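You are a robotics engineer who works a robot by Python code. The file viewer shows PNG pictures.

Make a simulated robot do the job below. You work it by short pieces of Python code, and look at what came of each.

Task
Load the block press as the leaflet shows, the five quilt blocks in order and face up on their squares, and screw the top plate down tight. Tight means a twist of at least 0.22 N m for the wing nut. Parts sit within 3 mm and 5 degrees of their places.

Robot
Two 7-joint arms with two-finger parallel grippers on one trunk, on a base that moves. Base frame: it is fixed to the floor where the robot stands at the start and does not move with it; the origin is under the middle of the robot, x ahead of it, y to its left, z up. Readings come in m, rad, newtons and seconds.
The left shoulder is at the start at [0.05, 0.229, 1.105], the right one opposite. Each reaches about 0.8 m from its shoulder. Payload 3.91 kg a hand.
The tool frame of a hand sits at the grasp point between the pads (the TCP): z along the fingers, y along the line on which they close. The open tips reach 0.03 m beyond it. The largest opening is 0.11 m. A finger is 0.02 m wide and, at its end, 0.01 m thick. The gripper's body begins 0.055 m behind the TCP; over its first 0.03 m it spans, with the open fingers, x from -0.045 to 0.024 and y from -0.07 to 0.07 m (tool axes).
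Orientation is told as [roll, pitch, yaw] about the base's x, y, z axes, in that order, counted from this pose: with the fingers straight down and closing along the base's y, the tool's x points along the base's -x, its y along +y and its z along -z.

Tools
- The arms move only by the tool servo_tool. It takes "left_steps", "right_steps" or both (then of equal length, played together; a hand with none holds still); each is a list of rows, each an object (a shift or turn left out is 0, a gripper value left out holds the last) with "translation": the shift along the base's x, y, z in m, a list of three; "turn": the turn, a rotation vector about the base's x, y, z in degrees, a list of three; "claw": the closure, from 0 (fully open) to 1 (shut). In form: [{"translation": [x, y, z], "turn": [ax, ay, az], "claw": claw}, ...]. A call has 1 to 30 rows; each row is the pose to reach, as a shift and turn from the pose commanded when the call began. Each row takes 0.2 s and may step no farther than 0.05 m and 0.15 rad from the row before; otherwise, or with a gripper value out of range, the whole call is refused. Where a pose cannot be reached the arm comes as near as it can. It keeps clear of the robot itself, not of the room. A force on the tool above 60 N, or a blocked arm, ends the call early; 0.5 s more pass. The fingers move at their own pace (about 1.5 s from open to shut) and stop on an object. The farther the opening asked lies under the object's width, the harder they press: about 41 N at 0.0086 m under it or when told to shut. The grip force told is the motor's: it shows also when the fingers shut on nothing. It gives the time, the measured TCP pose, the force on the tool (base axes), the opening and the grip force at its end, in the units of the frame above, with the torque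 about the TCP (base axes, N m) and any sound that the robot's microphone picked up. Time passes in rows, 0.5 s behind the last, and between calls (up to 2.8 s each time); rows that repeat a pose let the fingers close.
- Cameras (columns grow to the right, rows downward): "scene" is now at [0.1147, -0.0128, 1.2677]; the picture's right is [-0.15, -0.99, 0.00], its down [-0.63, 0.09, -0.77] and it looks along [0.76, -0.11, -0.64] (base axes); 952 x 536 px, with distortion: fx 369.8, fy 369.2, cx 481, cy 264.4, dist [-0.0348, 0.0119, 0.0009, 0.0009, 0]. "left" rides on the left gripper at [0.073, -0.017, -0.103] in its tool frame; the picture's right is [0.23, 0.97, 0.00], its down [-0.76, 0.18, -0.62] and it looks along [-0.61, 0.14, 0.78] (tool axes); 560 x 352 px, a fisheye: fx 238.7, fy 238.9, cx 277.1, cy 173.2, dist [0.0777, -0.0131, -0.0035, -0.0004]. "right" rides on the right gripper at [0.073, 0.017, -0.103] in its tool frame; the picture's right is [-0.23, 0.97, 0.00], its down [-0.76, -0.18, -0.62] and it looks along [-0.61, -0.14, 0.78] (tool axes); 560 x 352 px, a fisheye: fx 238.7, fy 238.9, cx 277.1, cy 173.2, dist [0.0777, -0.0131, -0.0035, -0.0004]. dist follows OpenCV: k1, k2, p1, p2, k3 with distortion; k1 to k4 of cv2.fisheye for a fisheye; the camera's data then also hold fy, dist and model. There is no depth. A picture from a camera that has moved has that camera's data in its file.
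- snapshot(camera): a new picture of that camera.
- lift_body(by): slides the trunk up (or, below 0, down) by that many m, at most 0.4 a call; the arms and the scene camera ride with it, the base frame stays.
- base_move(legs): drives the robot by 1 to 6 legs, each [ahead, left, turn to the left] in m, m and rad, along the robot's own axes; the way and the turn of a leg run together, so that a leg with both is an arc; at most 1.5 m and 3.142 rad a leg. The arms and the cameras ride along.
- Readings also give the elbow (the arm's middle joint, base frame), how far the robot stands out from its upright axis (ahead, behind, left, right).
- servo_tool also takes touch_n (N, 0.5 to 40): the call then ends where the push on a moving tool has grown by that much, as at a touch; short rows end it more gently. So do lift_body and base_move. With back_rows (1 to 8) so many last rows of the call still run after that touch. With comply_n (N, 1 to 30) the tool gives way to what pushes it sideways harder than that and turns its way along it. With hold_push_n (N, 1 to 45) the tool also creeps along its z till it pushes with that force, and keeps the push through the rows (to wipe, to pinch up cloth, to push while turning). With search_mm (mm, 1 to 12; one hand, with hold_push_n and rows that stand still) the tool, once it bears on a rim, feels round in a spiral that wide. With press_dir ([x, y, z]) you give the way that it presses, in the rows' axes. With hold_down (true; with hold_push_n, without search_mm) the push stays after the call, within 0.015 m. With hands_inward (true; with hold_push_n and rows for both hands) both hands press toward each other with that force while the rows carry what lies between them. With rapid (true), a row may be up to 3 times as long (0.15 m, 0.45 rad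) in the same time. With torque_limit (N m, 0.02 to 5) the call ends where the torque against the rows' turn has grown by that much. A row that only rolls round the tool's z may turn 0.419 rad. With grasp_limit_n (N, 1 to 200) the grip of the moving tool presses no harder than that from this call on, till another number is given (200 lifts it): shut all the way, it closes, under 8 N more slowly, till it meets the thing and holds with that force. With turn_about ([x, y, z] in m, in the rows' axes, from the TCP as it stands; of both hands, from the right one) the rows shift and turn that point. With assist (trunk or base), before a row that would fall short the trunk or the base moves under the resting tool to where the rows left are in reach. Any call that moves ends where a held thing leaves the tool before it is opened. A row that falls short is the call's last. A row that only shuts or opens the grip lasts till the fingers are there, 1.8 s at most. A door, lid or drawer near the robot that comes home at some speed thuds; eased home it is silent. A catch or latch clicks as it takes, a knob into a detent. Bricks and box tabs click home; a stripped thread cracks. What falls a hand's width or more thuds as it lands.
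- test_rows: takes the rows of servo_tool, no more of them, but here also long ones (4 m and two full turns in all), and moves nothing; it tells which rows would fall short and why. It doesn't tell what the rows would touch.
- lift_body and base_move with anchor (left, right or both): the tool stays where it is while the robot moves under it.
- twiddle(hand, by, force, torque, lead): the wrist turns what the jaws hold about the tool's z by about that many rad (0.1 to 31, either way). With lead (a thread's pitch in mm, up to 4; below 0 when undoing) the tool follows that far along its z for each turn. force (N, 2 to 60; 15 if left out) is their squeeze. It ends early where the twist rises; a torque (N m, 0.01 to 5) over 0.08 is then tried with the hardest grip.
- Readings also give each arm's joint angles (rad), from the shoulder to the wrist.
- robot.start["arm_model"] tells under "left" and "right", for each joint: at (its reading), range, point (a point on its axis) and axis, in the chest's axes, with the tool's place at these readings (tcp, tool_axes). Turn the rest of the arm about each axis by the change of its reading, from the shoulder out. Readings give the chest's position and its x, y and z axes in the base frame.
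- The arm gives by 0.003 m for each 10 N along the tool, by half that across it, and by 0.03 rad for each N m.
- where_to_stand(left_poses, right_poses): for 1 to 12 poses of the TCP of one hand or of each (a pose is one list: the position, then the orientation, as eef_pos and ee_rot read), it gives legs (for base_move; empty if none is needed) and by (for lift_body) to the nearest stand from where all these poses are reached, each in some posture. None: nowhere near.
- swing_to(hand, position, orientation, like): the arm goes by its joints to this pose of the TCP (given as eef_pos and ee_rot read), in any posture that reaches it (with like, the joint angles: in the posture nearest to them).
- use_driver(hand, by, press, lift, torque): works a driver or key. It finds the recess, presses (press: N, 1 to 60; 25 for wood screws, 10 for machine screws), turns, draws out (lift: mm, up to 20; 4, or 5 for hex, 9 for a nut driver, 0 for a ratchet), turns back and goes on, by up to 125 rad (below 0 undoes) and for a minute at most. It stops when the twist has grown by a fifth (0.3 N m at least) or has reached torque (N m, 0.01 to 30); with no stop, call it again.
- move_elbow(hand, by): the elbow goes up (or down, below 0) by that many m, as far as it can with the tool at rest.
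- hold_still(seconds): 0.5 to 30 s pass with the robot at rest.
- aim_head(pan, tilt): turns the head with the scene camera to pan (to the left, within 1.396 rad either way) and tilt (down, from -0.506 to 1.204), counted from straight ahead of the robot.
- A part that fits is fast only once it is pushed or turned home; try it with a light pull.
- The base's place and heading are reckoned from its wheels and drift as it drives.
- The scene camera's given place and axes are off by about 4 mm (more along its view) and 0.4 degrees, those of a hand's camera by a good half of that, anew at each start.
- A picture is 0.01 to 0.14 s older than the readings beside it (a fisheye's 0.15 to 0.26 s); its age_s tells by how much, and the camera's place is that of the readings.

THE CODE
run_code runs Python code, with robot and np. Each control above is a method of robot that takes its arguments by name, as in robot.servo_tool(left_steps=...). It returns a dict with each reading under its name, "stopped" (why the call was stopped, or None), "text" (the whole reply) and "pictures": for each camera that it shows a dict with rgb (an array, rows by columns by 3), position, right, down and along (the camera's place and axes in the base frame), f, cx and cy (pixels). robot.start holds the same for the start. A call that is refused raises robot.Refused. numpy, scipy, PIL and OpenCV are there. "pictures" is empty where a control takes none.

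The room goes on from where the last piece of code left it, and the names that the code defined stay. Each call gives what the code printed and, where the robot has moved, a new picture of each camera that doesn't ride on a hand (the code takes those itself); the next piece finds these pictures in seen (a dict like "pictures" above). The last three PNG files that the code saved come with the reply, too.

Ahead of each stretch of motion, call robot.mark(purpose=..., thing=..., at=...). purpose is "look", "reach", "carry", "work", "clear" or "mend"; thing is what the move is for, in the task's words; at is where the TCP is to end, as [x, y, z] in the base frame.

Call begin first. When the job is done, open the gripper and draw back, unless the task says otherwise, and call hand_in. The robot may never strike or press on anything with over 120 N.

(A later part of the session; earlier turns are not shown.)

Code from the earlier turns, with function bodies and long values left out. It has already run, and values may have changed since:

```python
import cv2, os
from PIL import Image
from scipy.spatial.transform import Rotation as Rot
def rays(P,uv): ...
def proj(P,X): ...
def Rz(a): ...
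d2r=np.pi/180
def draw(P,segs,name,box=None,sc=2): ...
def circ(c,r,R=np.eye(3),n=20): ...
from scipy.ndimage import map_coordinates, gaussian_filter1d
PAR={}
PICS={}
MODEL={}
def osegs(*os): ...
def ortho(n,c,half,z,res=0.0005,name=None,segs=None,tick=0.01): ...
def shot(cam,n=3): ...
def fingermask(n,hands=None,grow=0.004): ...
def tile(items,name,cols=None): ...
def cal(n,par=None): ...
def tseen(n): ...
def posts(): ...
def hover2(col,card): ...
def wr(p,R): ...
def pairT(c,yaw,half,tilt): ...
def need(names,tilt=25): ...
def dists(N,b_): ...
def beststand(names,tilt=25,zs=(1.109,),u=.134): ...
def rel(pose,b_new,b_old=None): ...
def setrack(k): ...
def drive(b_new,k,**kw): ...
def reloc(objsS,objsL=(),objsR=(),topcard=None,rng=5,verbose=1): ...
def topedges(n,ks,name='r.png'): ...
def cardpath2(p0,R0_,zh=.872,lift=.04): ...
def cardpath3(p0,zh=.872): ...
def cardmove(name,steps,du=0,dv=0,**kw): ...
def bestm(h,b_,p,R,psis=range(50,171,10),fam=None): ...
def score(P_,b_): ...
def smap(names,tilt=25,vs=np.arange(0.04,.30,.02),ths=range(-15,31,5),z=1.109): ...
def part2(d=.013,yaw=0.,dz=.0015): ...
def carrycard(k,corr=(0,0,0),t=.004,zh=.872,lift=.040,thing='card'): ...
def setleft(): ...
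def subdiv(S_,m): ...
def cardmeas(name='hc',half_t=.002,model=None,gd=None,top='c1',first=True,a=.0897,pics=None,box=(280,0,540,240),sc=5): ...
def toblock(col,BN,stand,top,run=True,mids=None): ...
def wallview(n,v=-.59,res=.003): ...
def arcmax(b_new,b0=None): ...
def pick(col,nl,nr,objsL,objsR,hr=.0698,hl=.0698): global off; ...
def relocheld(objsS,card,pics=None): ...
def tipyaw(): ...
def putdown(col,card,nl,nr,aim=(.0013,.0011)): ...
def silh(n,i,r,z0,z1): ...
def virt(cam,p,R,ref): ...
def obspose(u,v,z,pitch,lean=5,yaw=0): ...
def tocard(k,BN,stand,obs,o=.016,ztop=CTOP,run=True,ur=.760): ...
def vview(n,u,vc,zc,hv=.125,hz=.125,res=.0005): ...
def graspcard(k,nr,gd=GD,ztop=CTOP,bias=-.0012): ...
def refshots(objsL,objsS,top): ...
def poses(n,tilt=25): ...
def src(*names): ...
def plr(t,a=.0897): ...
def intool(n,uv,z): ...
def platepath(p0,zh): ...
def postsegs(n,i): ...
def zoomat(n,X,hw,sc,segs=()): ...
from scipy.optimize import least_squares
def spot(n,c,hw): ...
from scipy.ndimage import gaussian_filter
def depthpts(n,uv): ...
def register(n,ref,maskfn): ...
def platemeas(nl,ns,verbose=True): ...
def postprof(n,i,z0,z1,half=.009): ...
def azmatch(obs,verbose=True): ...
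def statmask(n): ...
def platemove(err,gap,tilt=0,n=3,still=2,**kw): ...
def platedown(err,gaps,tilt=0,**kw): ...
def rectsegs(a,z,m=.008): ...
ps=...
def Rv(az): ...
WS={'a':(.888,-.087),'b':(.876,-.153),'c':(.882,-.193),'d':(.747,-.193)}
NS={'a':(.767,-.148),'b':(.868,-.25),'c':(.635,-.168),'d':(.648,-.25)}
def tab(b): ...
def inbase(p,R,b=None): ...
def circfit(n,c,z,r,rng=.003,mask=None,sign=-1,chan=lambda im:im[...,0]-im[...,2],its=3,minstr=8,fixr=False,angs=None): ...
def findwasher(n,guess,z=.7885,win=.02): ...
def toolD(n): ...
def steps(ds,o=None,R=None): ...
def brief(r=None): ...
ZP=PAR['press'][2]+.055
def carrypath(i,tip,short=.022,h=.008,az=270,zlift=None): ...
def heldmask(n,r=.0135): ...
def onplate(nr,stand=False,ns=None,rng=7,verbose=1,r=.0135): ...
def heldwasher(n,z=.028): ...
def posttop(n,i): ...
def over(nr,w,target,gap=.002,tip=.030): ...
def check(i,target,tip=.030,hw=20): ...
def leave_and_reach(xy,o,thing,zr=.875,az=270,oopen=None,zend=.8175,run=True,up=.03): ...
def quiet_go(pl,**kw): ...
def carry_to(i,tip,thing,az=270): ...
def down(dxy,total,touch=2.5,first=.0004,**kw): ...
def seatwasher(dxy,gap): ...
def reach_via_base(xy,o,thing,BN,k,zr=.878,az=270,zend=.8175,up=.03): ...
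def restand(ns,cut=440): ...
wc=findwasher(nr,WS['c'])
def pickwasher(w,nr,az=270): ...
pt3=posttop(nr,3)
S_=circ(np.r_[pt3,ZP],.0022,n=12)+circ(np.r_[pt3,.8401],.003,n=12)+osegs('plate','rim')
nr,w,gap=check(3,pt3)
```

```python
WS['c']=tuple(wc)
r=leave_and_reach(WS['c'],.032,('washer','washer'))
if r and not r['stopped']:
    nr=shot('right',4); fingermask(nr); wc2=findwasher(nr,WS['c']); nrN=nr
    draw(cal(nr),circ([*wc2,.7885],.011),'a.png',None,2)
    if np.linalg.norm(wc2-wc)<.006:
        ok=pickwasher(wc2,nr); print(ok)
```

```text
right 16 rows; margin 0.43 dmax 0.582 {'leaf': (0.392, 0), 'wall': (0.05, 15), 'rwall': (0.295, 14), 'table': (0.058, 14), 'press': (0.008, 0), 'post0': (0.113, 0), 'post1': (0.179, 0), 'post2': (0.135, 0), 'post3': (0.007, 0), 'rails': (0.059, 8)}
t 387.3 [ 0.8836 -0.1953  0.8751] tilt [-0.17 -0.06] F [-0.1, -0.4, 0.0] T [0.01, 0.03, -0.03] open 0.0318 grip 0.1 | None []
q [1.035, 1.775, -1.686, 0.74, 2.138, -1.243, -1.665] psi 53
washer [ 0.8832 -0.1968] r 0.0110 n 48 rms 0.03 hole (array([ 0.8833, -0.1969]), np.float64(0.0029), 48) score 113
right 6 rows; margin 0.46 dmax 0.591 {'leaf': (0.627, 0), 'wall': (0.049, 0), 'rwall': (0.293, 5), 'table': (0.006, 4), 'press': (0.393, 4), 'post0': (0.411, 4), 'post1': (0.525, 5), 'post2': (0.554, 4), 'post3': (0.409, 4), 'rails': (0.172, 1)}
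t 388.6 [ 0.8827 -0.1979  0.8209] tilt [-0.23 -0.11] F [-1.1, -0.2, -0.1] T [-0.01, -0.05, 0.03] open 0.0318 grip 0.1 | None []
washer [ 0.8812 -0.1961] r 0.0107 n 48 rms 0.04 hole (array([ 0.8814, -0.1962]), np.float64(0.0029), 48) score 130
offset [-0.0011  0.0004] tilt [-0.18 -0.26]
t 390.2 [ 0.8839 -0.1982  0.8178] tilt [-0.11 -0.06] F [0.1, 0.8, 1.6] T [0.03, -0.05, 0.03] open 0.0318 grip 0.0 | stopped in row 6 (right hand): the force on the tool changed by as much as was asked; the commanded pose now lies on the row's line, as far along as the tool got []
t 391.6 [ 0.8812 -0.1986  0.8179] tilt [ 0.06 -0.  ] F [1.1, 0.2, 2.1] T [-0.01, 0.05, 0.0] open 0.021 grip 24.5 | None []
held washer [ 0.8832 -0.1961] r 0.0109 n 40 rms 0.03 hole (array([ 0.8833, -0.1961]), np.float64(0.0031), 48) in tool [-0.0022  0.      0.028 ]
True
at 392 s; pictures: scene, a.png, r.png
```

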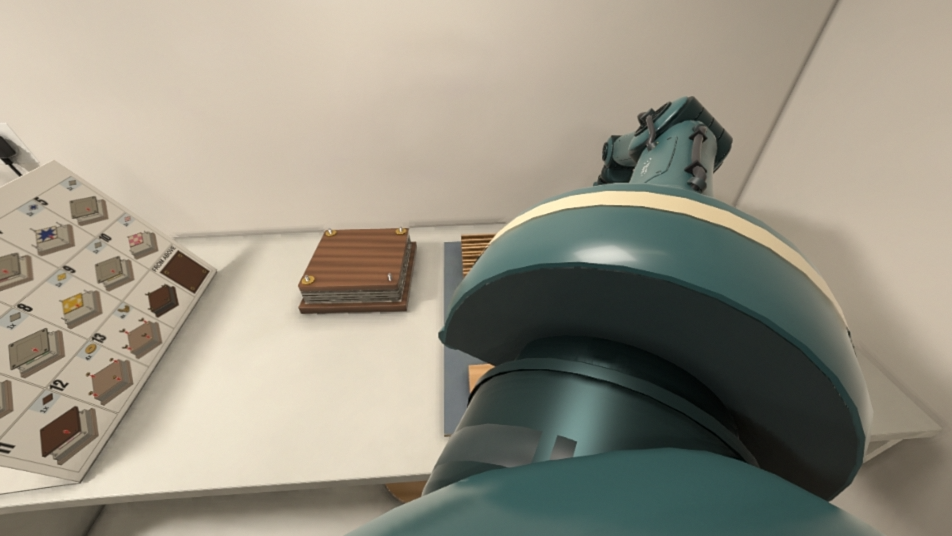

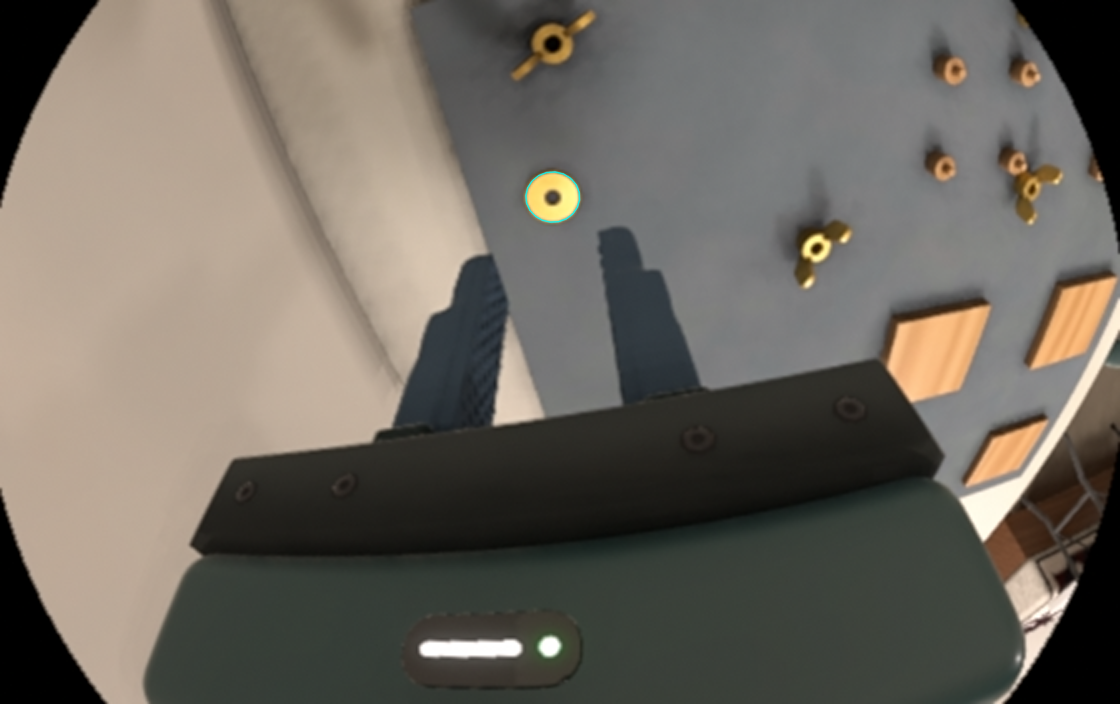

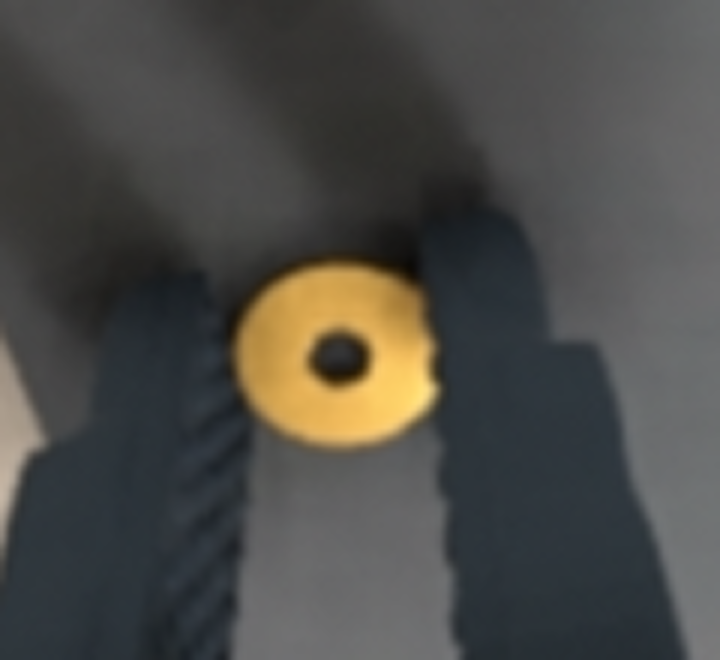

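```python
carrypath.__defaults__=(.025,.008,270,None)
nr=carry_to(0,.030,'washer')
onplate(nr,rng=8); print('D',toolD(nr),'tilt',np.degrees(tseen(nr)[1][:2,2]).round(2))
w,x=heldwasher(nr); pt0=posttop(nr,0); nrA=nr
draw(cal(nr),osegs('plate','rim')+ps+circ(w,.011),'r.png',None,2)
tile([zoomat(nr,posts()[0]+[0,0,.049],16,16,ps),zoomat(nr,posts()[0]+[0,0,.049],16,16),zoomat(nr,posts()[3]+[0,0,.049],16,16,ps)],'b.png')
```

```text
right 17 rows; margin 0.48 dmax 0.590 {'leaf': (0.403, 15), 'wall': (0.052, 0), 'rwall': (0.292, 0), 'table': (0.006, 0), 'press': (0.019, 15), 'post0': (0.017, 16), 'post1': (0.159, 16), 'post2': (0.2, 16), 'post3': (0.121, 12), 'rails': (0.053, 10)}
t 395.1 [0.7375 0.2274 0.8883] tilt [ 0.06 -0.  ] F [0.5, -0.8, -0.7] T [0.02, -0.01, -0.01] open 0.021 grip 24.3 | None []
q [0.951, 1.384, -1.028, 1.693, 1.452, -1.517, -0.234]
e_R220 [ 0.0019 -0.0036  0.0005 -0.0018 -0.0031 -0.0005] +- [0.0016 0.0009 0.0014 0.0036]
{}
D [ 0.0006 -0.0033  0.0007] tilt [ 0.41 -0.27]
held washer [0.7381 0.2261] r 0.0111 n 40 rms 0.08 hole (array([0.7382, 0.2262]), np.float64(0.003), 48) in tool [-0.0021  0.0001  0.028 ]
post top [-0.82 -1.77] (np.float64(0.0020619110792612118), 48, np.float64(0.04307706292163002))
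at 395 s; pictures: scene, r.png, b.png
```

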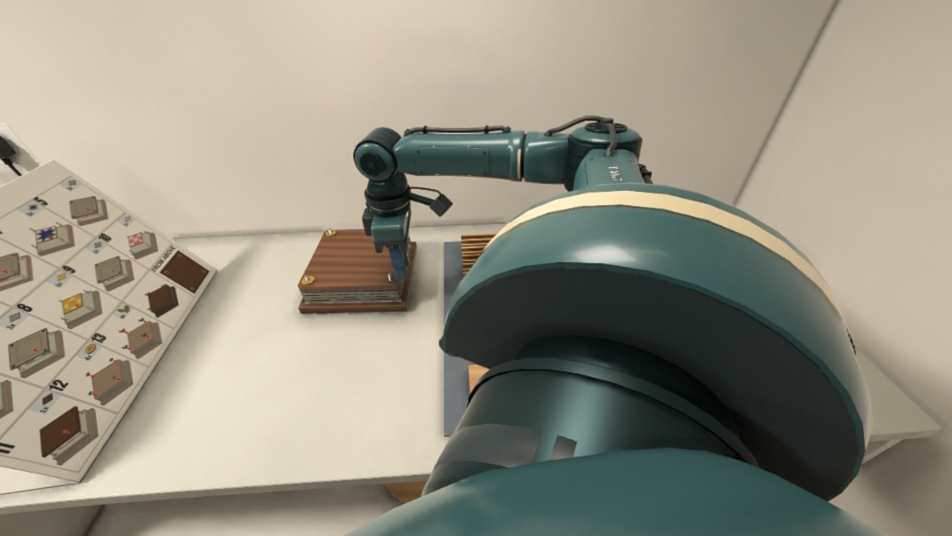

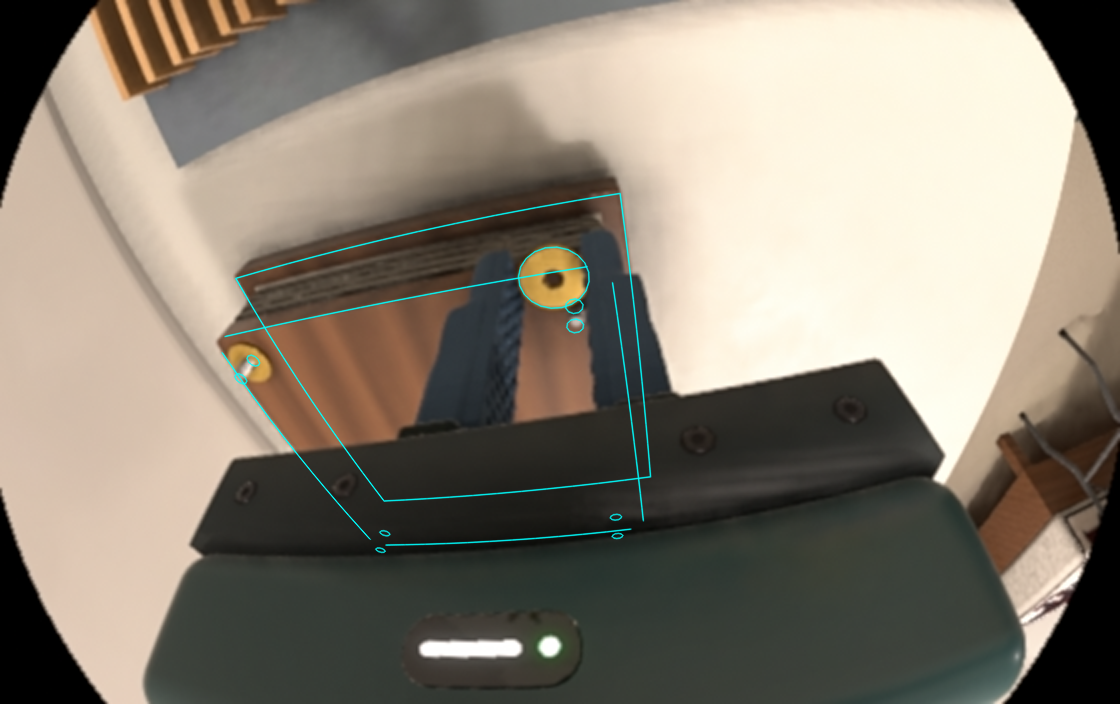

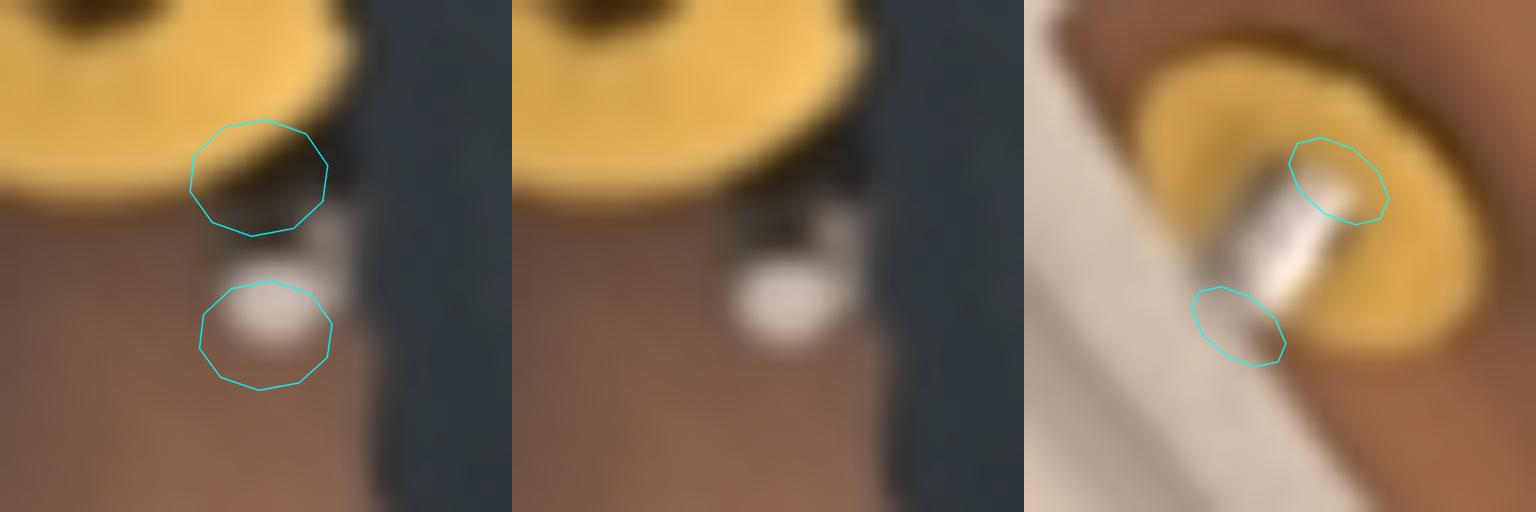

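```python
RIMS=subdiv([s for s in MODEL['rim']],4); print([(np.round(a,3),np.round(b,3)) for a,b,t in MODEL['rim']],PAR['rim'])
over(nr,w,pt0+[0,-.0014],gap=.003)
nr,w,gap=check(0,pt0)
```

```text
[(array([0.099, 0.099, 0.   ]), array([ 0.099, -0.099,  0.   ])), (array([ 0.099, -0.099,  0.   ]), array([-0.099, -0.099,  0.   ])), (array([-0.099, -0.099,  0.   ]), array([-0.099,  0.099,  0.   ])), (array([-0.099,  0.099,  0.   ]), array([0.099, 0.099, 0.   ]))] [ 0.8141  0.3231  0.7966 -0.0418  1.0056]
asked [-2.5 21.9 -3.3] got [-3.8 22.5 -1.7]
t 396.2 [0.7336 0.2499 0.8866] tilt [ 0.06 -0.  ] F [0.1, -0.8, 0.6] T [0.0, 0.01, 0.03] open 0.021 grip 24.9 | None []
held washer [0.7359 0.2536] r 0.0111 n 40 rms 0.05 hole (array([0.736 , 0.2538]), np.float64(0.0031), 48) in tool [-0.0021  0.0001  0.028 ]
D [0.0023 0.0016 0.0003] washer - post (mm) [0.33 4.17] gap 4.2
at 396 s; pictures: scene, b.png
```

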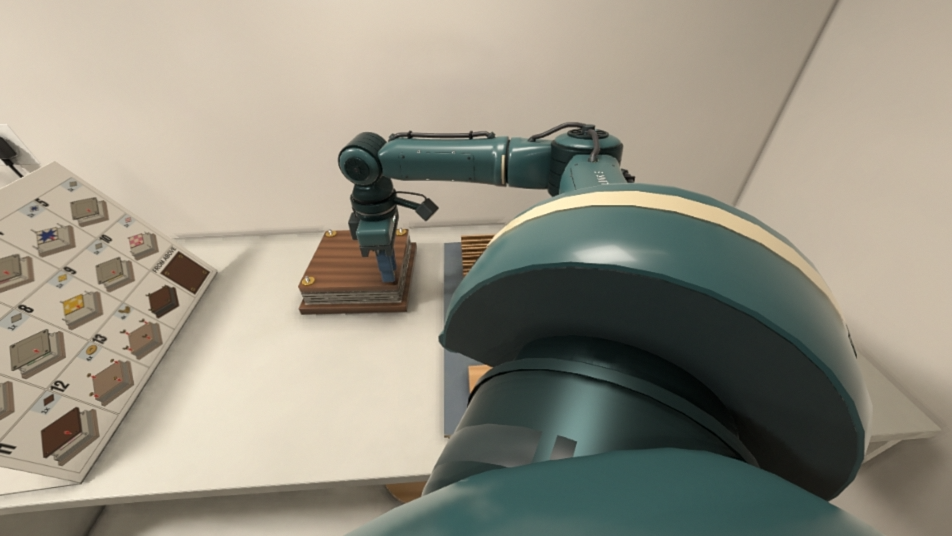

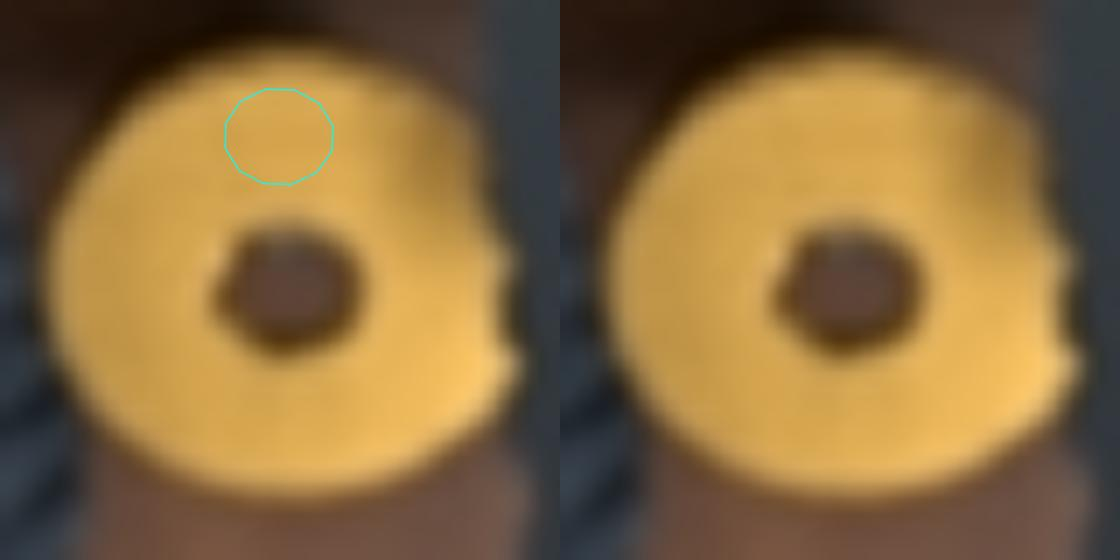

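```python
NUTON=set()
def boxhit(o,d,c,R,h):
    oo=R.T@(o-c); dd=d@R; dd=np.where(np.abs(dd)<1e-9,1e-9,dd); t1=(-h-oo)/dd; t2=(h-oo)/dd; tn=np.minimum(t1,t2).max(1); tf=np.maximum(t1,t2).min(1); return np.where((tn<tf)&(tn>0),tn,9.)
def raydepth(P,uv):
    d=rays(P,uv); o=P['position']; c=PAR['press'][:3]*[1,1,0]; R=Rz(PAR['press'][3]); t=np.where(d[:,2]<-.1,(.783-o[2])/np.minimum(d[:,2],-.1),9.)
    for z0,z1,a in ((.8285,.8405,.0905),(.797,.8285,.0897),(.783,.797,.0995)): t=np.minimum(t,boxhit(o,d,c+[0,0,(z0+z1)/2],R,np.array([a,a,(z1-z0)/2])))
    t=np.minimum(t,boxhit(o,d,np.array([.69,-.09,.785]),np.eye(3),np.array([.235,.245,.0025]))); return t,d
def cylmask(m,n,p,r,z0,z1):
    cv2.fillConvexPoly(m,cv2.convexHull(np.clip(proj(cal(n),np.array([[p[0]+r*np.cos(a),p[1]+r*np.sin(a),z] for a in np.linspace(0,6.28,12) for z in (z0,z1)])),-2000,3000).astype(np.int32)),1)
def grads(n):
    im=np.log(PICS[n]['rgb']+25.); return [np.stack([gaussian_filter(im[...,c],.8,order=o) for c in range(3)],-1) for o in ((0,1),(1,0))]
def learn(nA,thr=.035,r=.0135):
    P=cal(nA); gx,gy=grads(nA); Jxx,Jyy,Jxy=(gx*gx).sum(2),(gy*gy).sum(2),(gx*gy).sum(2); th=.5*np.arctan2(2*Jxy,Jxx-Jyy); mg=np.sqrt((Jxx+Jyy)/3)
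    m=PICS[nA].get('hmask'); m=heldmask(nA,r).copy() if m is None else m.copy(); m[np.clip(PICS[nA]['rgb'].min(2),0,255)>250]|=0
    for i,p in enumerate(posts()): cylmask(m,nA,p,.021 if i in NUTON else .005,.842,.87 if i in NUTON else .854)
    m=cv2.dilate(m,np.ones((5,5),np.uint8)); m[:6]=m[-6:]=1
    yy,xx=np.nonzero((mg>thr)&(m==0)); nn=np.c_[np.cos(th[yy,xx]),np.sin(th[yy,xx])]; f=lambda s:map_coordinates(mg,[yy+s*nn[:,1],xx+s*nn[:,0]],order=1)
    a,b,c=f(-1),f(0),f(1); ok=(b>a)&(b>=c); s=(.5*(a-c)/np.minimum(a-2*b+c,-1e-9)); uv=(np.c_[xx,yy]+s[:,None]*nn)[ok]; nn=nn[ok]
    t=np.min([raydepth(P,uv+k*nn)[0] for k in (-2,0,2)],0); X=P['position']+rays(P,uv)*t[:,None]
    ok=(t<.45)&(X[:,0]<.93)&(X[:,0]>.45)&(X[:,1]<.5)&(X[:,1]>.135); uv,nn,X=uv[ok],nn[ok],X[ok]
    G=np.stack([map_coordinates(gx[...,c],uv.T[::-1],order=1)*nn[:,0]+map_coordinates(gy[...,c],uv.T[::-1],order=1)*nn[:,1] for c in range(3)],1)
    return dict(X=X,n=nn,G=G,pic=nA)
def setpose(n,p,R=None):
    PAR['e_'+n][:]=0
    for it in range(3):
        pt,Rt=tseen(n)
        if R is not None: PAR['e_'+n][3:]+=Rot.from_matrix(R@Rt.T).as_rotvec()
        PAR['e_'+n][:3]+=p-tseen(n)[0]
def track(nB,Lr,p,R,r=.0135,sp=.0012,sr=.002,show=None):
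    setpose(nB,p,R); e0=PAR['e_'+nB].copy(); gx,gy=grads(nB); m=PICS[nB].get('hmask'); m=heldmask(nB,r) if m is None else m; m=cv2.dilate(m,np.ones((3,3),np.uint8)); sg=np.array([sp]*3+[sr]*3)
    for rng in (4,2.5,1.5,1.5):
        uv=proj(cal(nB),Lr['X']); ok=(uv[:,0]>6)&(uv[:,0]<553)&(uv[:,1]>6)&(uv[:,1]<345); ok[ok]=m[uv[ok,1].astype(int),uv[ok,0].astype(int)]==0
        uv,nn,G,X=uv[ok],Lr['n'][ok],Lr['G'][ok],Lr['X'][ok]; ds=np.arange(-rng,rng+.01,.25); q=uv[:,None]+ds[None,:,None]*nn[:,None]; co=[q[...,1],q[...,0]]
        g=np.stack([map_coordinates(gx[...,c],co,order=1)*nn[:,None,0]+map_coordinates(gy[...,c],co,order=1)*nn[:,None,1] for c in range(3)],-1)
        gn=np.linalg.norm(G,axis=1); s=(g*G[:,None]).sum(-1)/gn[:,None]**2; s=gaussian_filter1d(s,1.5,axis=1,mode='nearest'); i=s.argmax(1); k=np.arange(len(i)); ok=(i>0)&(i<len(ds)-1)&(s[k,i]>.55)&(s[k,i]<1.7); i=np.clip(i,1,len(ds)-2)
        a,b,c=s[k,i-1],s[k,i],s[k,i+1]; d=ds[i]+.25*.5*(a-c)/np.minimum(a-2*b+c,-1e-9); tg=(uv+d[:,None]*nn)[ok]; nn,X=nn[ok],X[ok]; wt=np.clip(gn[ok]/.15,.3,1.5)
        def f(e): PAR['e_'+nB][:]=e; return np.r_[((proj(cal(nB),X)-tg)*nn).sum(1)*wt/.4,(e-e0)/sg*3]
        def rho(z): 
            o=np.array([np.log1p(z),1/(1+z),-1/(1+z)**2]); o[:,-6:]=[z[-6:],np.ones(6),np.zeros(6)]; return o
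        r_=least_squares(f,PAR['e_'+nB].copy(),loss=rho,x_scale=sg); res=f(r_.x)[:-6]*.4/wt
    print(' track',len(X),'of',len(Lr['X']),'med %.2f'%np.median(np.abs(res)),'vs commanded (mm)',((tseen(nB)[0]-p)*1000).round(2),'rot',((r_.x-e0)[3:]*1000).round(1))
    if show:
        im=cv2.resize(np.clip(PICS[nB]['rgb'],0,255).astype(np.uint8),None,fx=2,fy=2,interpolation=cv2.INTER_CUBIC)
        for q_,e in zip(tg,res): cv2.circle(im,(int(q_[0]*2+1),int(q_[1]*2+1)),1,(0,255,0) if abs(e)<.4 else (255,0,0),-1)
        Image.fromarray(im).save(show)
# the hand has moved since nrA: give its mask from the present fingers (they ride with the camera)
PICS[nrA]['hmask']=heldmask(nr).copy()
Lr=learn(nrA); pA,RA=tseen(nrA)
track(nr,Lr,pA+[-.0025,.0219,-.0033],RA,show='r.png')
w,x=heldwasher(nr); gap=tseen(nr)[0][2]-.03-ZP; print('washer - post',((w[:2]-pt0)*1000).round(2),'gap',gap)
tile([zoomat(nr,w,20,14,circ(np.r_[pt0,ZP],.0022,n=12)),zoomat(nr,w,20,14)],'b.png')
```

```text
track 1257 of 2083 med 0.18 vs commanded (mm) [-0.41  1.17  1.28] rot [-0.2  0.1  0.8]
held washer [0.7352 0.2491] r 0.0111 n 40 rms 0.05 hole (array([0.7353, 0.2493]), np.float64(0.0031), 48) in tool [-0.0021  0.0001  0.028 ]
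washer - post [-0.39 -0.31] gap 0.004243400147936227
at 396 s; pictures: r.png, b.png
```

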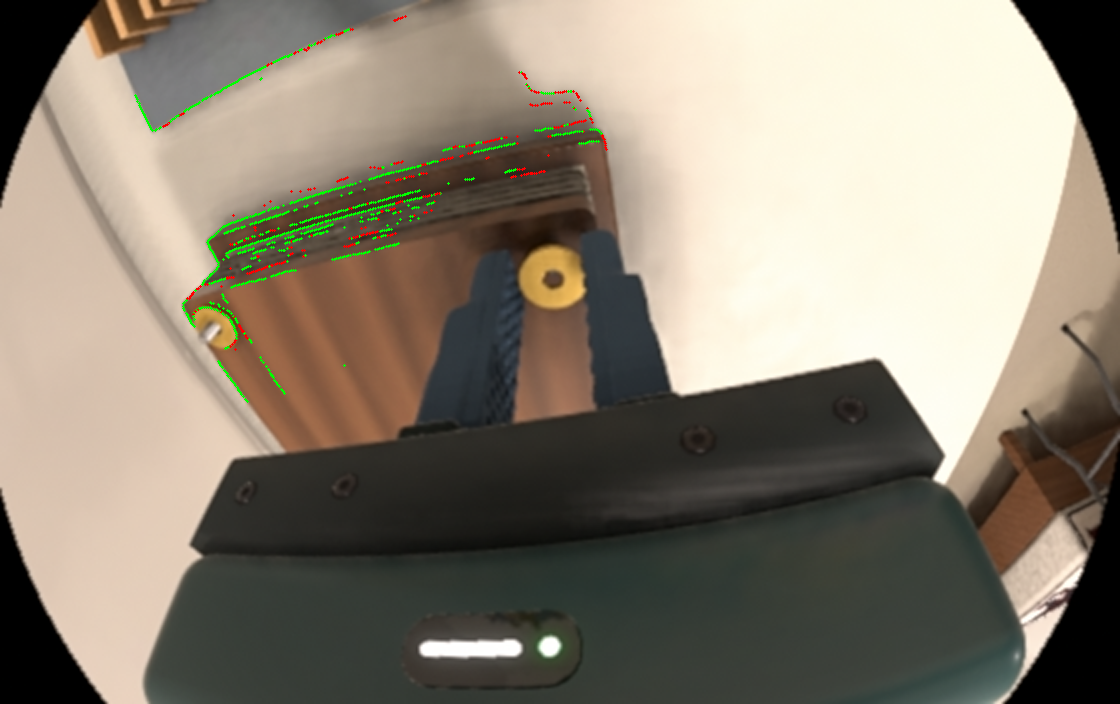

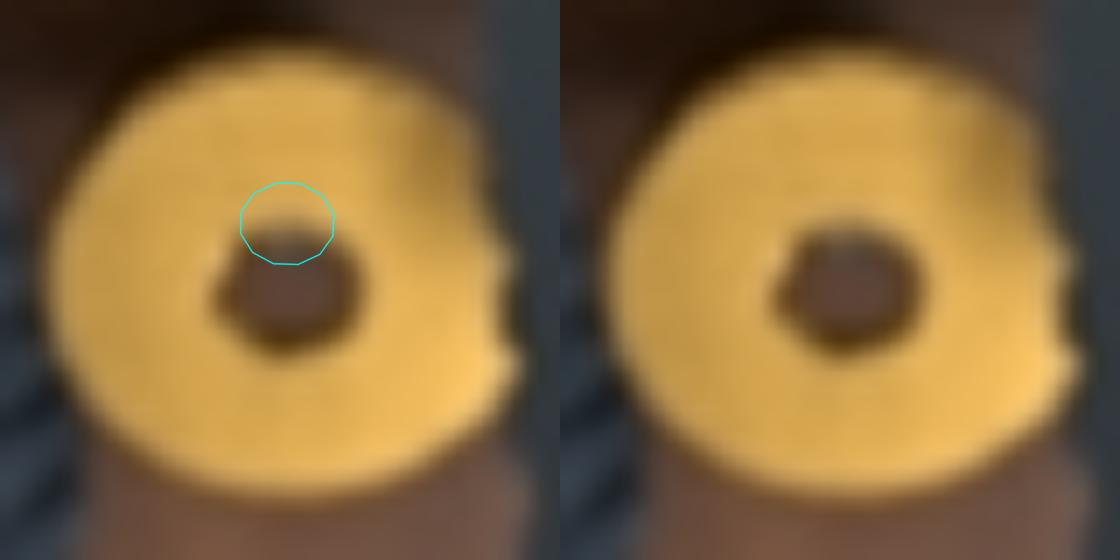

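```python
s=seatwasher((.0005,-.0005),gap-.001)
```

```text
went [ 0.5 -1.6 -2.6]
t 397.8 [0.7341 0.2483 0.884 ] tilt [-0.06 -0.11] F [-1.5, -1.2, -0.5] T [-0.08, 0.03, 0.01] open 0.021 grip 24.4 | stopped in row 6 (right hand): the force on the tool changed by as much as was asked; the commanded pose now lies on the row's line, as far along as the tool got []
search went [ -0.7  -3.8 -10.2]
t 405.1 [0.7334 0.2446 0.8738] tilt [0.41 0.57] F [-0.5, 0.5, -0.1] T [0.05, 0.02, 0.0] open 0.021 grip 24.1 | stopped in row 2 (right hand): it sank and bears again, or is held from two sides; the commanded pose is now the measured one ['right_mean force: [-0.85, -1.33, 4.45]']
sank past the tip 9.6
at 405 s; pictures: scene, b.png, r.png
```

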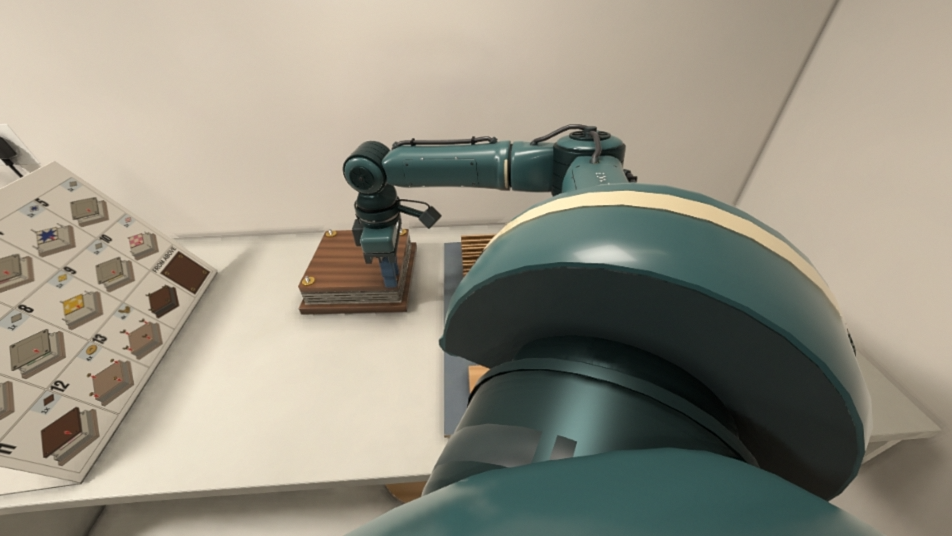

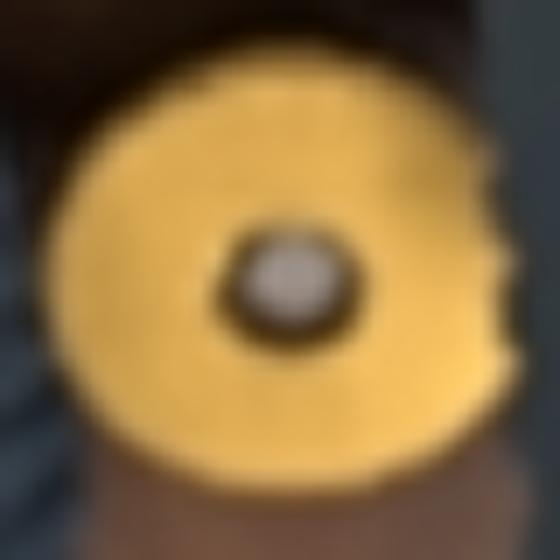

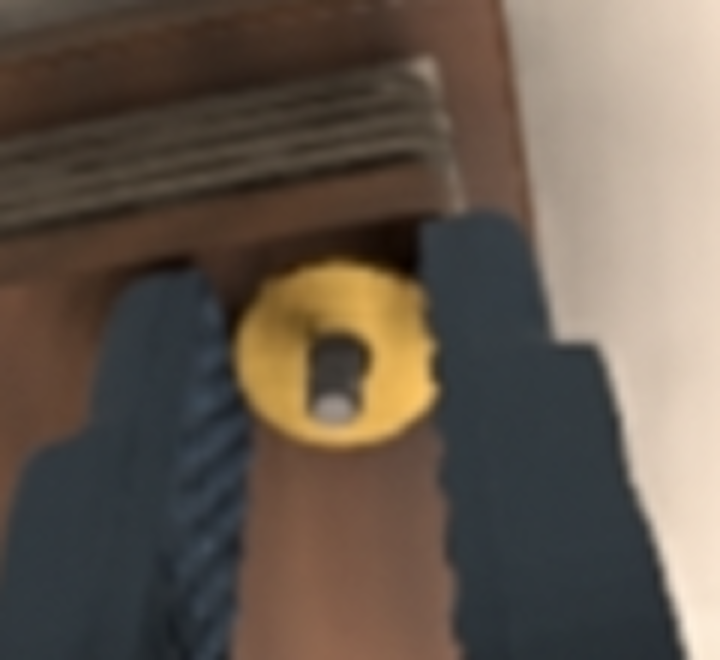

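```python
Rs=[n for n in PICS if n[0]=='R' and PICS[n]['st']>=12]
for n in Rs: print(n,cal(n)['position'].round(3),end='; ')
print(nrN)
items=[]
for n in Rs+['R139','R137','R163']:
    P=cal(n)
    for k,c in NS.items():
        X=np.r_[c,.797]; uv=proj(P,X)[0]; dist=np.linalg.norm(X-P['position'])
        if 25<uv[0]<535 and 22<uv[1]<190 and dist<.26 and (X-P['position'])@P['along']>0: items.append((round(dist,3),n,k))
items.sort(); print(items)
tile([zoomat(n,np.r_[NS[k],.797],22,8) for d,n,k in items[:12]],'a.png',4)
```

```text
R194 [ 0.851 -0.162  0.984]; R195 [ 0.874 -0.158  0.922]; R196 [ 0.872 -0.156  0.917]; R197 [0.875 0.298 0.991]; R199 [0.874 0.328 0.985]; R200 [0.875 0.326 0.984]; R201 [0.873 0.325 0.972]; R202 [ 0.729 -0.261  0.974]; R203 [ 0.73  -0.27   0.921]; R204 [ 0.73  -0.268  0.917]; R205 [0.728 0.309 0.99 ]; R206 [0.725 0.33  0.987]; R207 [0.725 0.33  0.976]; R208 [0.725 0.331 0.977]; R209 [ 0.857 -0.226  0.978]; R211 [ 0.859 -0.226  0.923]; R212 [ 0.857 -0.226  0.917]; R213 [0.869 0.149 0.988]; R214 [0.87  0.173 0.985]; R215 [0.868 0.171 0.985]; R216 [0.867 0.173 0.973]; R217 [ 0.867 -0.265  0.975]; R218 [ 0.865 -0.267  0.92 ]; R219 [ 0.865 -0.269  0.917]; R220 [0.719 0.154 0.989]; R221 [0.717 0.177 0.987]; R222 [0.716 0.177 0.984]; R223 [0.714 0.176 0.973]; R217
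[(np.float64(0.122), 'R219', 'b'), (np.float64(0.124), 'R218', 'b'), (np.float64(0.146), 'R204', 'd'), (np.float64(0.15), 'R203', 'd'), (np.float64(0.169), 'R212', 'a'), (np.float64(0.174), 'R211', 'a'), (np.float64(0.178), 'R217', 'b'), (np.float64(0.183), 'R204', 'c'), (np.float64(0.184), 'R204', 'b'), (np.float64(0.187), 'R203', 'b'), (np.float64(0.187), 'R203', 'c'), (np.float64(0.197), 'R218', 'a'), (np.float64(0.197), 'R219', 'a'), (np.float64(0.213), 'R202', 'a'), (np.float64(0.217), 'R209', 'a'), (np.float64(0.221), 'R202', 'c'), (np.float64(0.225), 'R202', 'b'), (np.float64(0.235), 'R217', 'a'), (np.float64(0.246), 'R163', 'c'), (np.float64(0.25), 'R139', 'c')]
at 405 s; pictures: a.png
```

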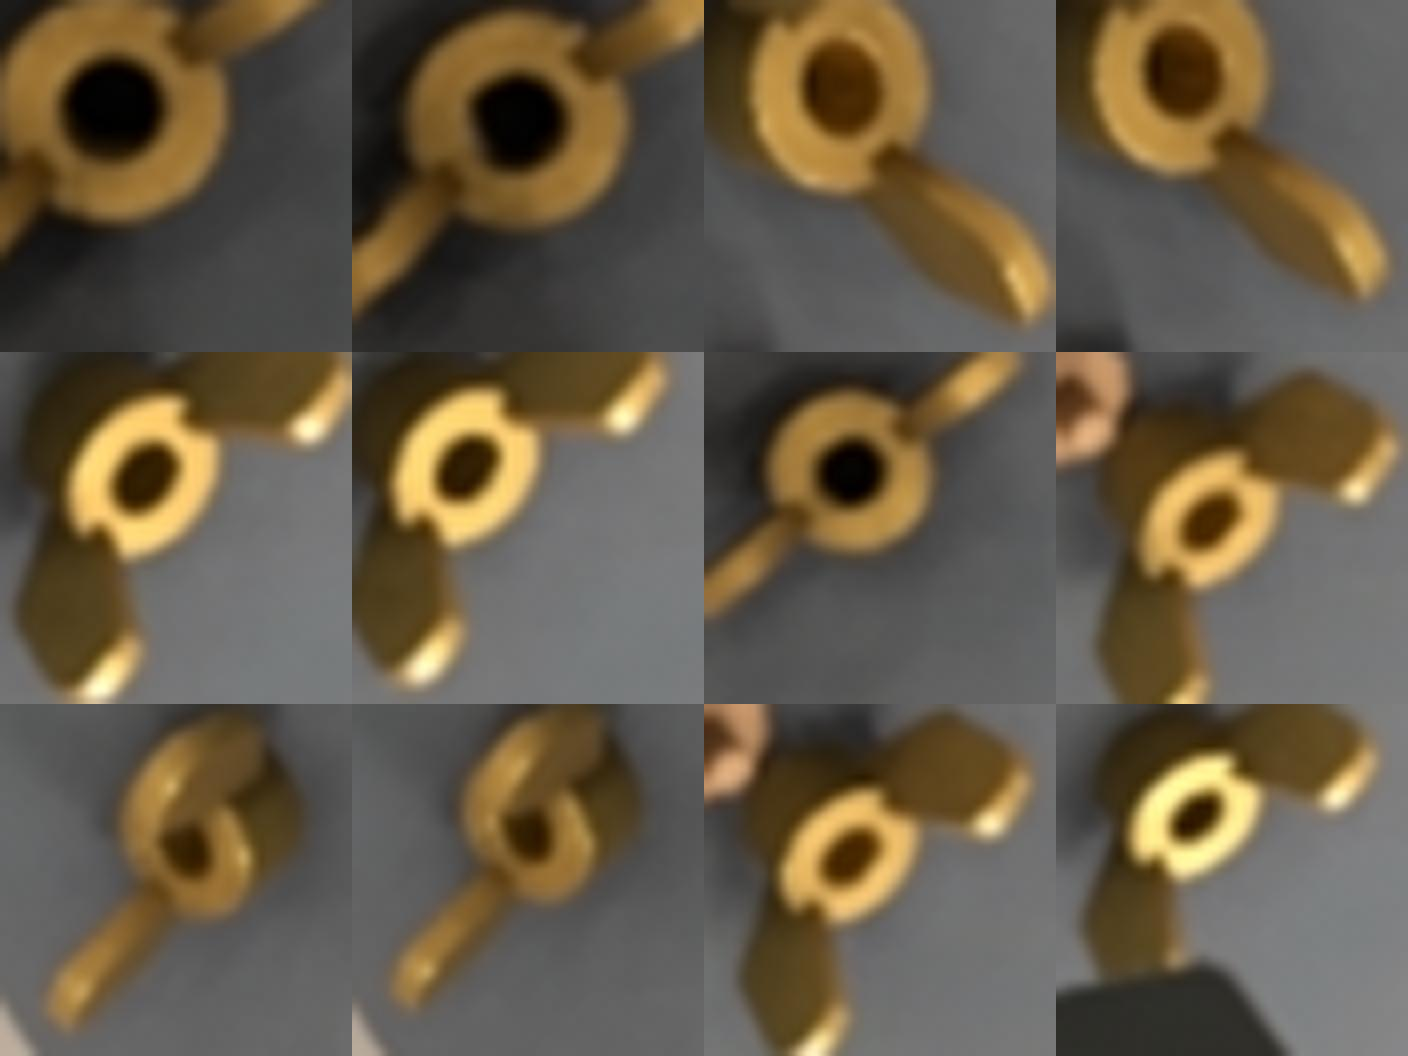

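```python
def hubfit(n,guess,z,verbose=True):
    P=cal(n); res=.0004; win=.014; im=ortho(n,guess,win+.01,z,res,tick=0).astype(float); y=im[...,1]+im[...,0]-im[...,2]
    g=np.arange(-20,21)*res; rr=np.hypot(*np.meshgrid(g,g)); K=((rr<.0062)&(rr>.0038))*1.; K/=K.sum(); K2=(rr<.0026)*1.; K-=K2/K2.sum()*.7; K3=((rr>.0072)&(rr<.008))*1.; K-=K3/K3.sum()*.3
    s=cv2.filter2D(y,-1,K); b=22; s[:b]=s[-b:]=-99; s[:,:b]=s[:,-b:]=-99; iy,ix=np.unravel_index(s.argmax(),s.shape)
    c=np.array([guess[0]+win+.01-iy*res,guess[1]+win+.01-ix*res]); ch=lambda im:im[...,1]+im[...,0]-im[...,2]
    h=circfit(n,c,z,.003,.0015,sign=1,chan=ch); o=circfit(n,h[0],z,.0066,.0018,chan=ch)
    if verbose: print(n,'hole',h[0].round(4),'r %.4f'%h[1],'hub',o[0].round(4),'r %.4f n %d rms %.2f'%o[1:])
    return h[0]
for z in (.7955,.7975,.7995):
    print('z',z)
    for n in ('R202','R209','R211','R212','R217','R218','R219'):
        try: hubfit(n,NS['a'],z)
        except Exception as e: print(n,e)
for n in ('R217','R218','R219','R202','R204'): hubfit(n,(.872,-.255),.7975)
```

```text
z 0.7955
R202 hole [ 0.77   -0.1551] r 0.0028 hub [ 0.7699 -0.1553] r 0.0069 n 48 rms 0.17
R209 hole [ 0.7707 -0.1539] r 0.0028 hub [ 0.7707 -0.154 ] r 0.0070 n 48 rms 0.05
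R211 hole [ 0.7731 -0.1542] r 0.0029 hub [ 0.7731 -0.1542] r 0.0068 n 48 rms 0.05
R212 hole [ 0.7697 -0.1525] r 0.0031 hub [ 0.7698 -0.1525] r 0.0069 n 48 rms 0.06
R217 hole [ 0.7714 -0.1551] r 0.0028 hub [ 0.7714 -0.155 ] r 0.0071 n 48 rms 0.10
R218 hole [ 0.7723 -0.1556] r 0.0027 hub [ 0.7724 -0.1556] r 0.0069 n 48 rms 0.11
R219 hole [ 0.7725 -0.1541] r 0.0028 hub [ 0.7724 -0.1542] r 0.0071 n 48 rms 0.11
z 0.7975
R202 hole [ 0.7695 -0.1563] r 0.0027 hub [ 0.7694 -0.1565] r 0.0069 n 48 rms 0.17
R209 hole [ 0.7716 -0.1547] r 0.0028 hub [ 0.7717 -0.1547] r 0.0069 n 48 rms 0.05
R211 hole [ 0.7744 -0.1553] r 0.0029 hub [ 0.7744 -0.1553] r 0.0067 n 48 rms 0.05
R212 hole [ 0.7712 -0.1537] r 0.0030 hub [ 0.7712 -0.1538] r 0.0068 n 48 rms 0.06
R217 hole [ 0.7724 -0.1563] r 0.0027 hub [ 0.7725 -0.1563] r 0.0070 n 48 rms 0.09
R218 hole [ 0.7738 -0.1574] r 0.0027 hub [ 0.7739 -0.1574] r 0.0068 n 48 rms 0.11
R219 hole [ 0.774 -0.156] r 0.0028 hub [ 0.774  -0.1561] r 0.0070 n 48 rms 0.11
z 0.7995
R202 hole [ 0.7691 -0.1575] r 0.0027 hub [ 0.7689 -0.1577] r 0.0068 n 48 rms 0.17
R209 hole [ 0.7726 -0.1555] r 0.0028 hub [ 0.7726 -0.1555] r 0.0069 n 48 rms 0.05
R211 hole [ 0.7758 -0.1564] r 0.0028 hub [ 0.7758 -0.1564] r 0.0066 n 48 rms 0.05
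R212 hole [ 0.7726 -0.1549] r 0.0030 hub [ 0.7727 -0.155 ] r 0.0067 n 48 rms 0.05
R217 hole [ 0.7735 -0.1575] r 0.0027 hub [ 0.7735 -0.1575] r 0.0069 n 48 rms 0.09
R218 hole [ 0.7753 -0.1592] r 0.0026 hub [ 0.7754 -0.1592] r 0.0067 n 48 rms 0.11
R219 hole [ 0.7755 -0.1579] r 0.0027 hub [ 0.7755 -0.1579] r 0.0069 n 48 rms 0.11
R217 hole [ 0.8696 -0.256 ] r 0.0029 hub [ 0.8697 -0.2561] r 0.0068 n 48 rms 0.06
R218 hole [ 0.8681 -0.2539] r 0.0029 hub [ 0.8681 -0.254 ] r 0.0066 n 48 rms 0.05
R219 hole [ 0.8709 -0.2552] r 0.0031 hub [ 0.8709 -0.2554] r 0.0068 n 48 rms 0.04
R202 hole [ 0.8668 -0.2563] r 0.0029 hub [ 0.8667 -0.2565] r 0.0069 n 46 rms 0.11
R204 hole [ 0.8648 -0.2529] r 0.0028 hub [ 0.8646 -0.2532] r 0.0069 n 44 rms 0.14
at 405 s; pictures: none, as the robot has not moved
```

```python
def wingview(n,c,ang_,half=.025,z0=.783,z1=.818,res=.00008,off=0.):
    P=cal(n); d=np.array([np.cos(ang_),np.sin(ang_),0]); nn=np.array([-d[1],d[0],0]); nn*=np.sign(nn[:2]@(P['position'][:2]-c[:2]))
    s=np.arange(-half,half,res); zs=np.arange(z1,z0,-res); Z,S=np.meshgrid(zs,s,indexing='ij'); X=np.r_[c[:2],0]+off*nn+S[...,None]*d+Z[...,None]*[0,0,1]
    uv=proj(P,X.reshape(-1,3)).reshape(*S.shape,2).astype(np.float32); im=np.clip(cv2.remap(P['rgb'],uv[...,0],uv[...,1],cv2.INTER_CUBIC),0,255).astype(np.uint8)
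    for k in range(-20,21,5): x=int((k*.001+half)/res); cv2.line(im,(x,0),(x,len(zs)),(255,0,0) if k==0 else (0,200,255),1); cv2.putText(im,str(k),(x+2,14),0,.45,(255,0,0),1)
    for k in range(0,31,5): y=int((z1-.7875-k*.001)/res); cv2.line(im,(0,y),(len(s),y),(0,200,255),1); cv2.putText(im,str(k),(2,y-2),0,.45,(255,0,0),1)
    return im
def wingang(n,c,zh=.7962,verbose=True):
    P=cal(n); im=P['rgb']; y=np.clip((im[...,0]-im[...,2])/(im.sum(2)/3+10),0,.6); A=np.arange(0,180,.5)*d2r
    prof=np.array([(.009,.002),(.011,.004),(.013,.006),(.015,.007),(.011,.001),(.014,.004),(.016,.006)])
    sc=[]
    for a in A:
        X=np.array([[c[0]+s*r*np.cos(a),c[1]+s*r*np.sin(a),zh+h] for s in (1,-1) for r,h in prof]); uv=proj(P,X); sc.append(map_coordinates(y,uv.T[::-1],order=1,mode='nearest').mean())
    sc=gaussian_filter1d(sc,3,mode='wrap'); w=np.clip(sc-(sc.max()*.8+sc.min()*.2),0,None); a=.5*np.angle((w*np.exp(2j*A)).sum())%np.pi
    if verbose: print(n,'wing heading %.1f'%(a/d2r))
    return a
ca=hubfit('R212',NS['a'],.7962); aa=wingang('R212',ca); wingang('R209',hubfit('R209',NS['a'],.7962)); wingang('R202',hubfit('R202',NS['a'],.7962))
cb=hubfit('R217',(.87,-.255),.7962); ab=wingang('R217',cb); cb9=hubfit('R219',(.87,-.255),.7962); wingang('R219',cb9)
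cc=hubfit('R202',NS['c'],.7962); ac=wingang('R202',cc); cc4=hubfit('R204',NS['c'],.7962); wingang('R204',cc4)
cd=hubfit('R204',NS['d'],.7962); ad=wingang('R204',cd)
Image.fromarray(np.vstack([np.hstack([wingview('R212',ca,aa,off=.0013),wingview('R204',cc4,ac,off=.0013)]),np.hstack([ortho('R219',cb9,(.0175,.025),.803,.00008,tick=.005)[:437,:625],ortho('R217',cb,(.0175,.025),.803,.00008,tick=.005)[:437,:625]])])).save('a.png')
```

```text
R212 hole [ 0.7703 -0.153 ] r 0.0030 hub [ 0.7703 -0.153 ] r 0.0069 n 48 rms 0.06
R212 wing heading 50.6
R209 hole [ 0.771  -0.1542] r 0.0028 hub [ 0.771  -0.1542] r 0.0070 n 48 rms 0.05
R209 wing heading 49.7
R202 hole [ 0.7698 -0.1555] r 0.0028 hub [ 0.7697 -0.1557] r 0.0069 n 48 rms 0.17
R202 wing heading 54.8
R217 hole [ 0.8696 -0.2559] r 0.0029 hub [ 0.8697 -0.256 ] r 0.0069 n 48 rms 0.06
R217 wing heading 26.5
R219 hole [ 0.8709 -0.2551] r 0.0031 hub [ 0.871  -0.2552] r 0.0069 n 48 rms 0.04
R219 wing heading 26.3
R202 hole [ 0.6383 -0.1724] r 0.0029 hub [ 0.6383 -0.1724] r 0.0069 n 48 rms 0.08
R202 wing heading 58.6
R204 hole [ 0.6376 -0.1691] r 0.0029 hub [ 0.6376 -0.169 ] r 0.0069 n 48 rms 0.10
R204 wing heading 61.3
R204 hole [ 0.6507 -0.2558] r 0.0031 hub [ 0.6508 -0.2558] r 0.0069 n 44 rms 0.06
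R204 wing heading 127.3
at 405 s; pictures: a.png
```

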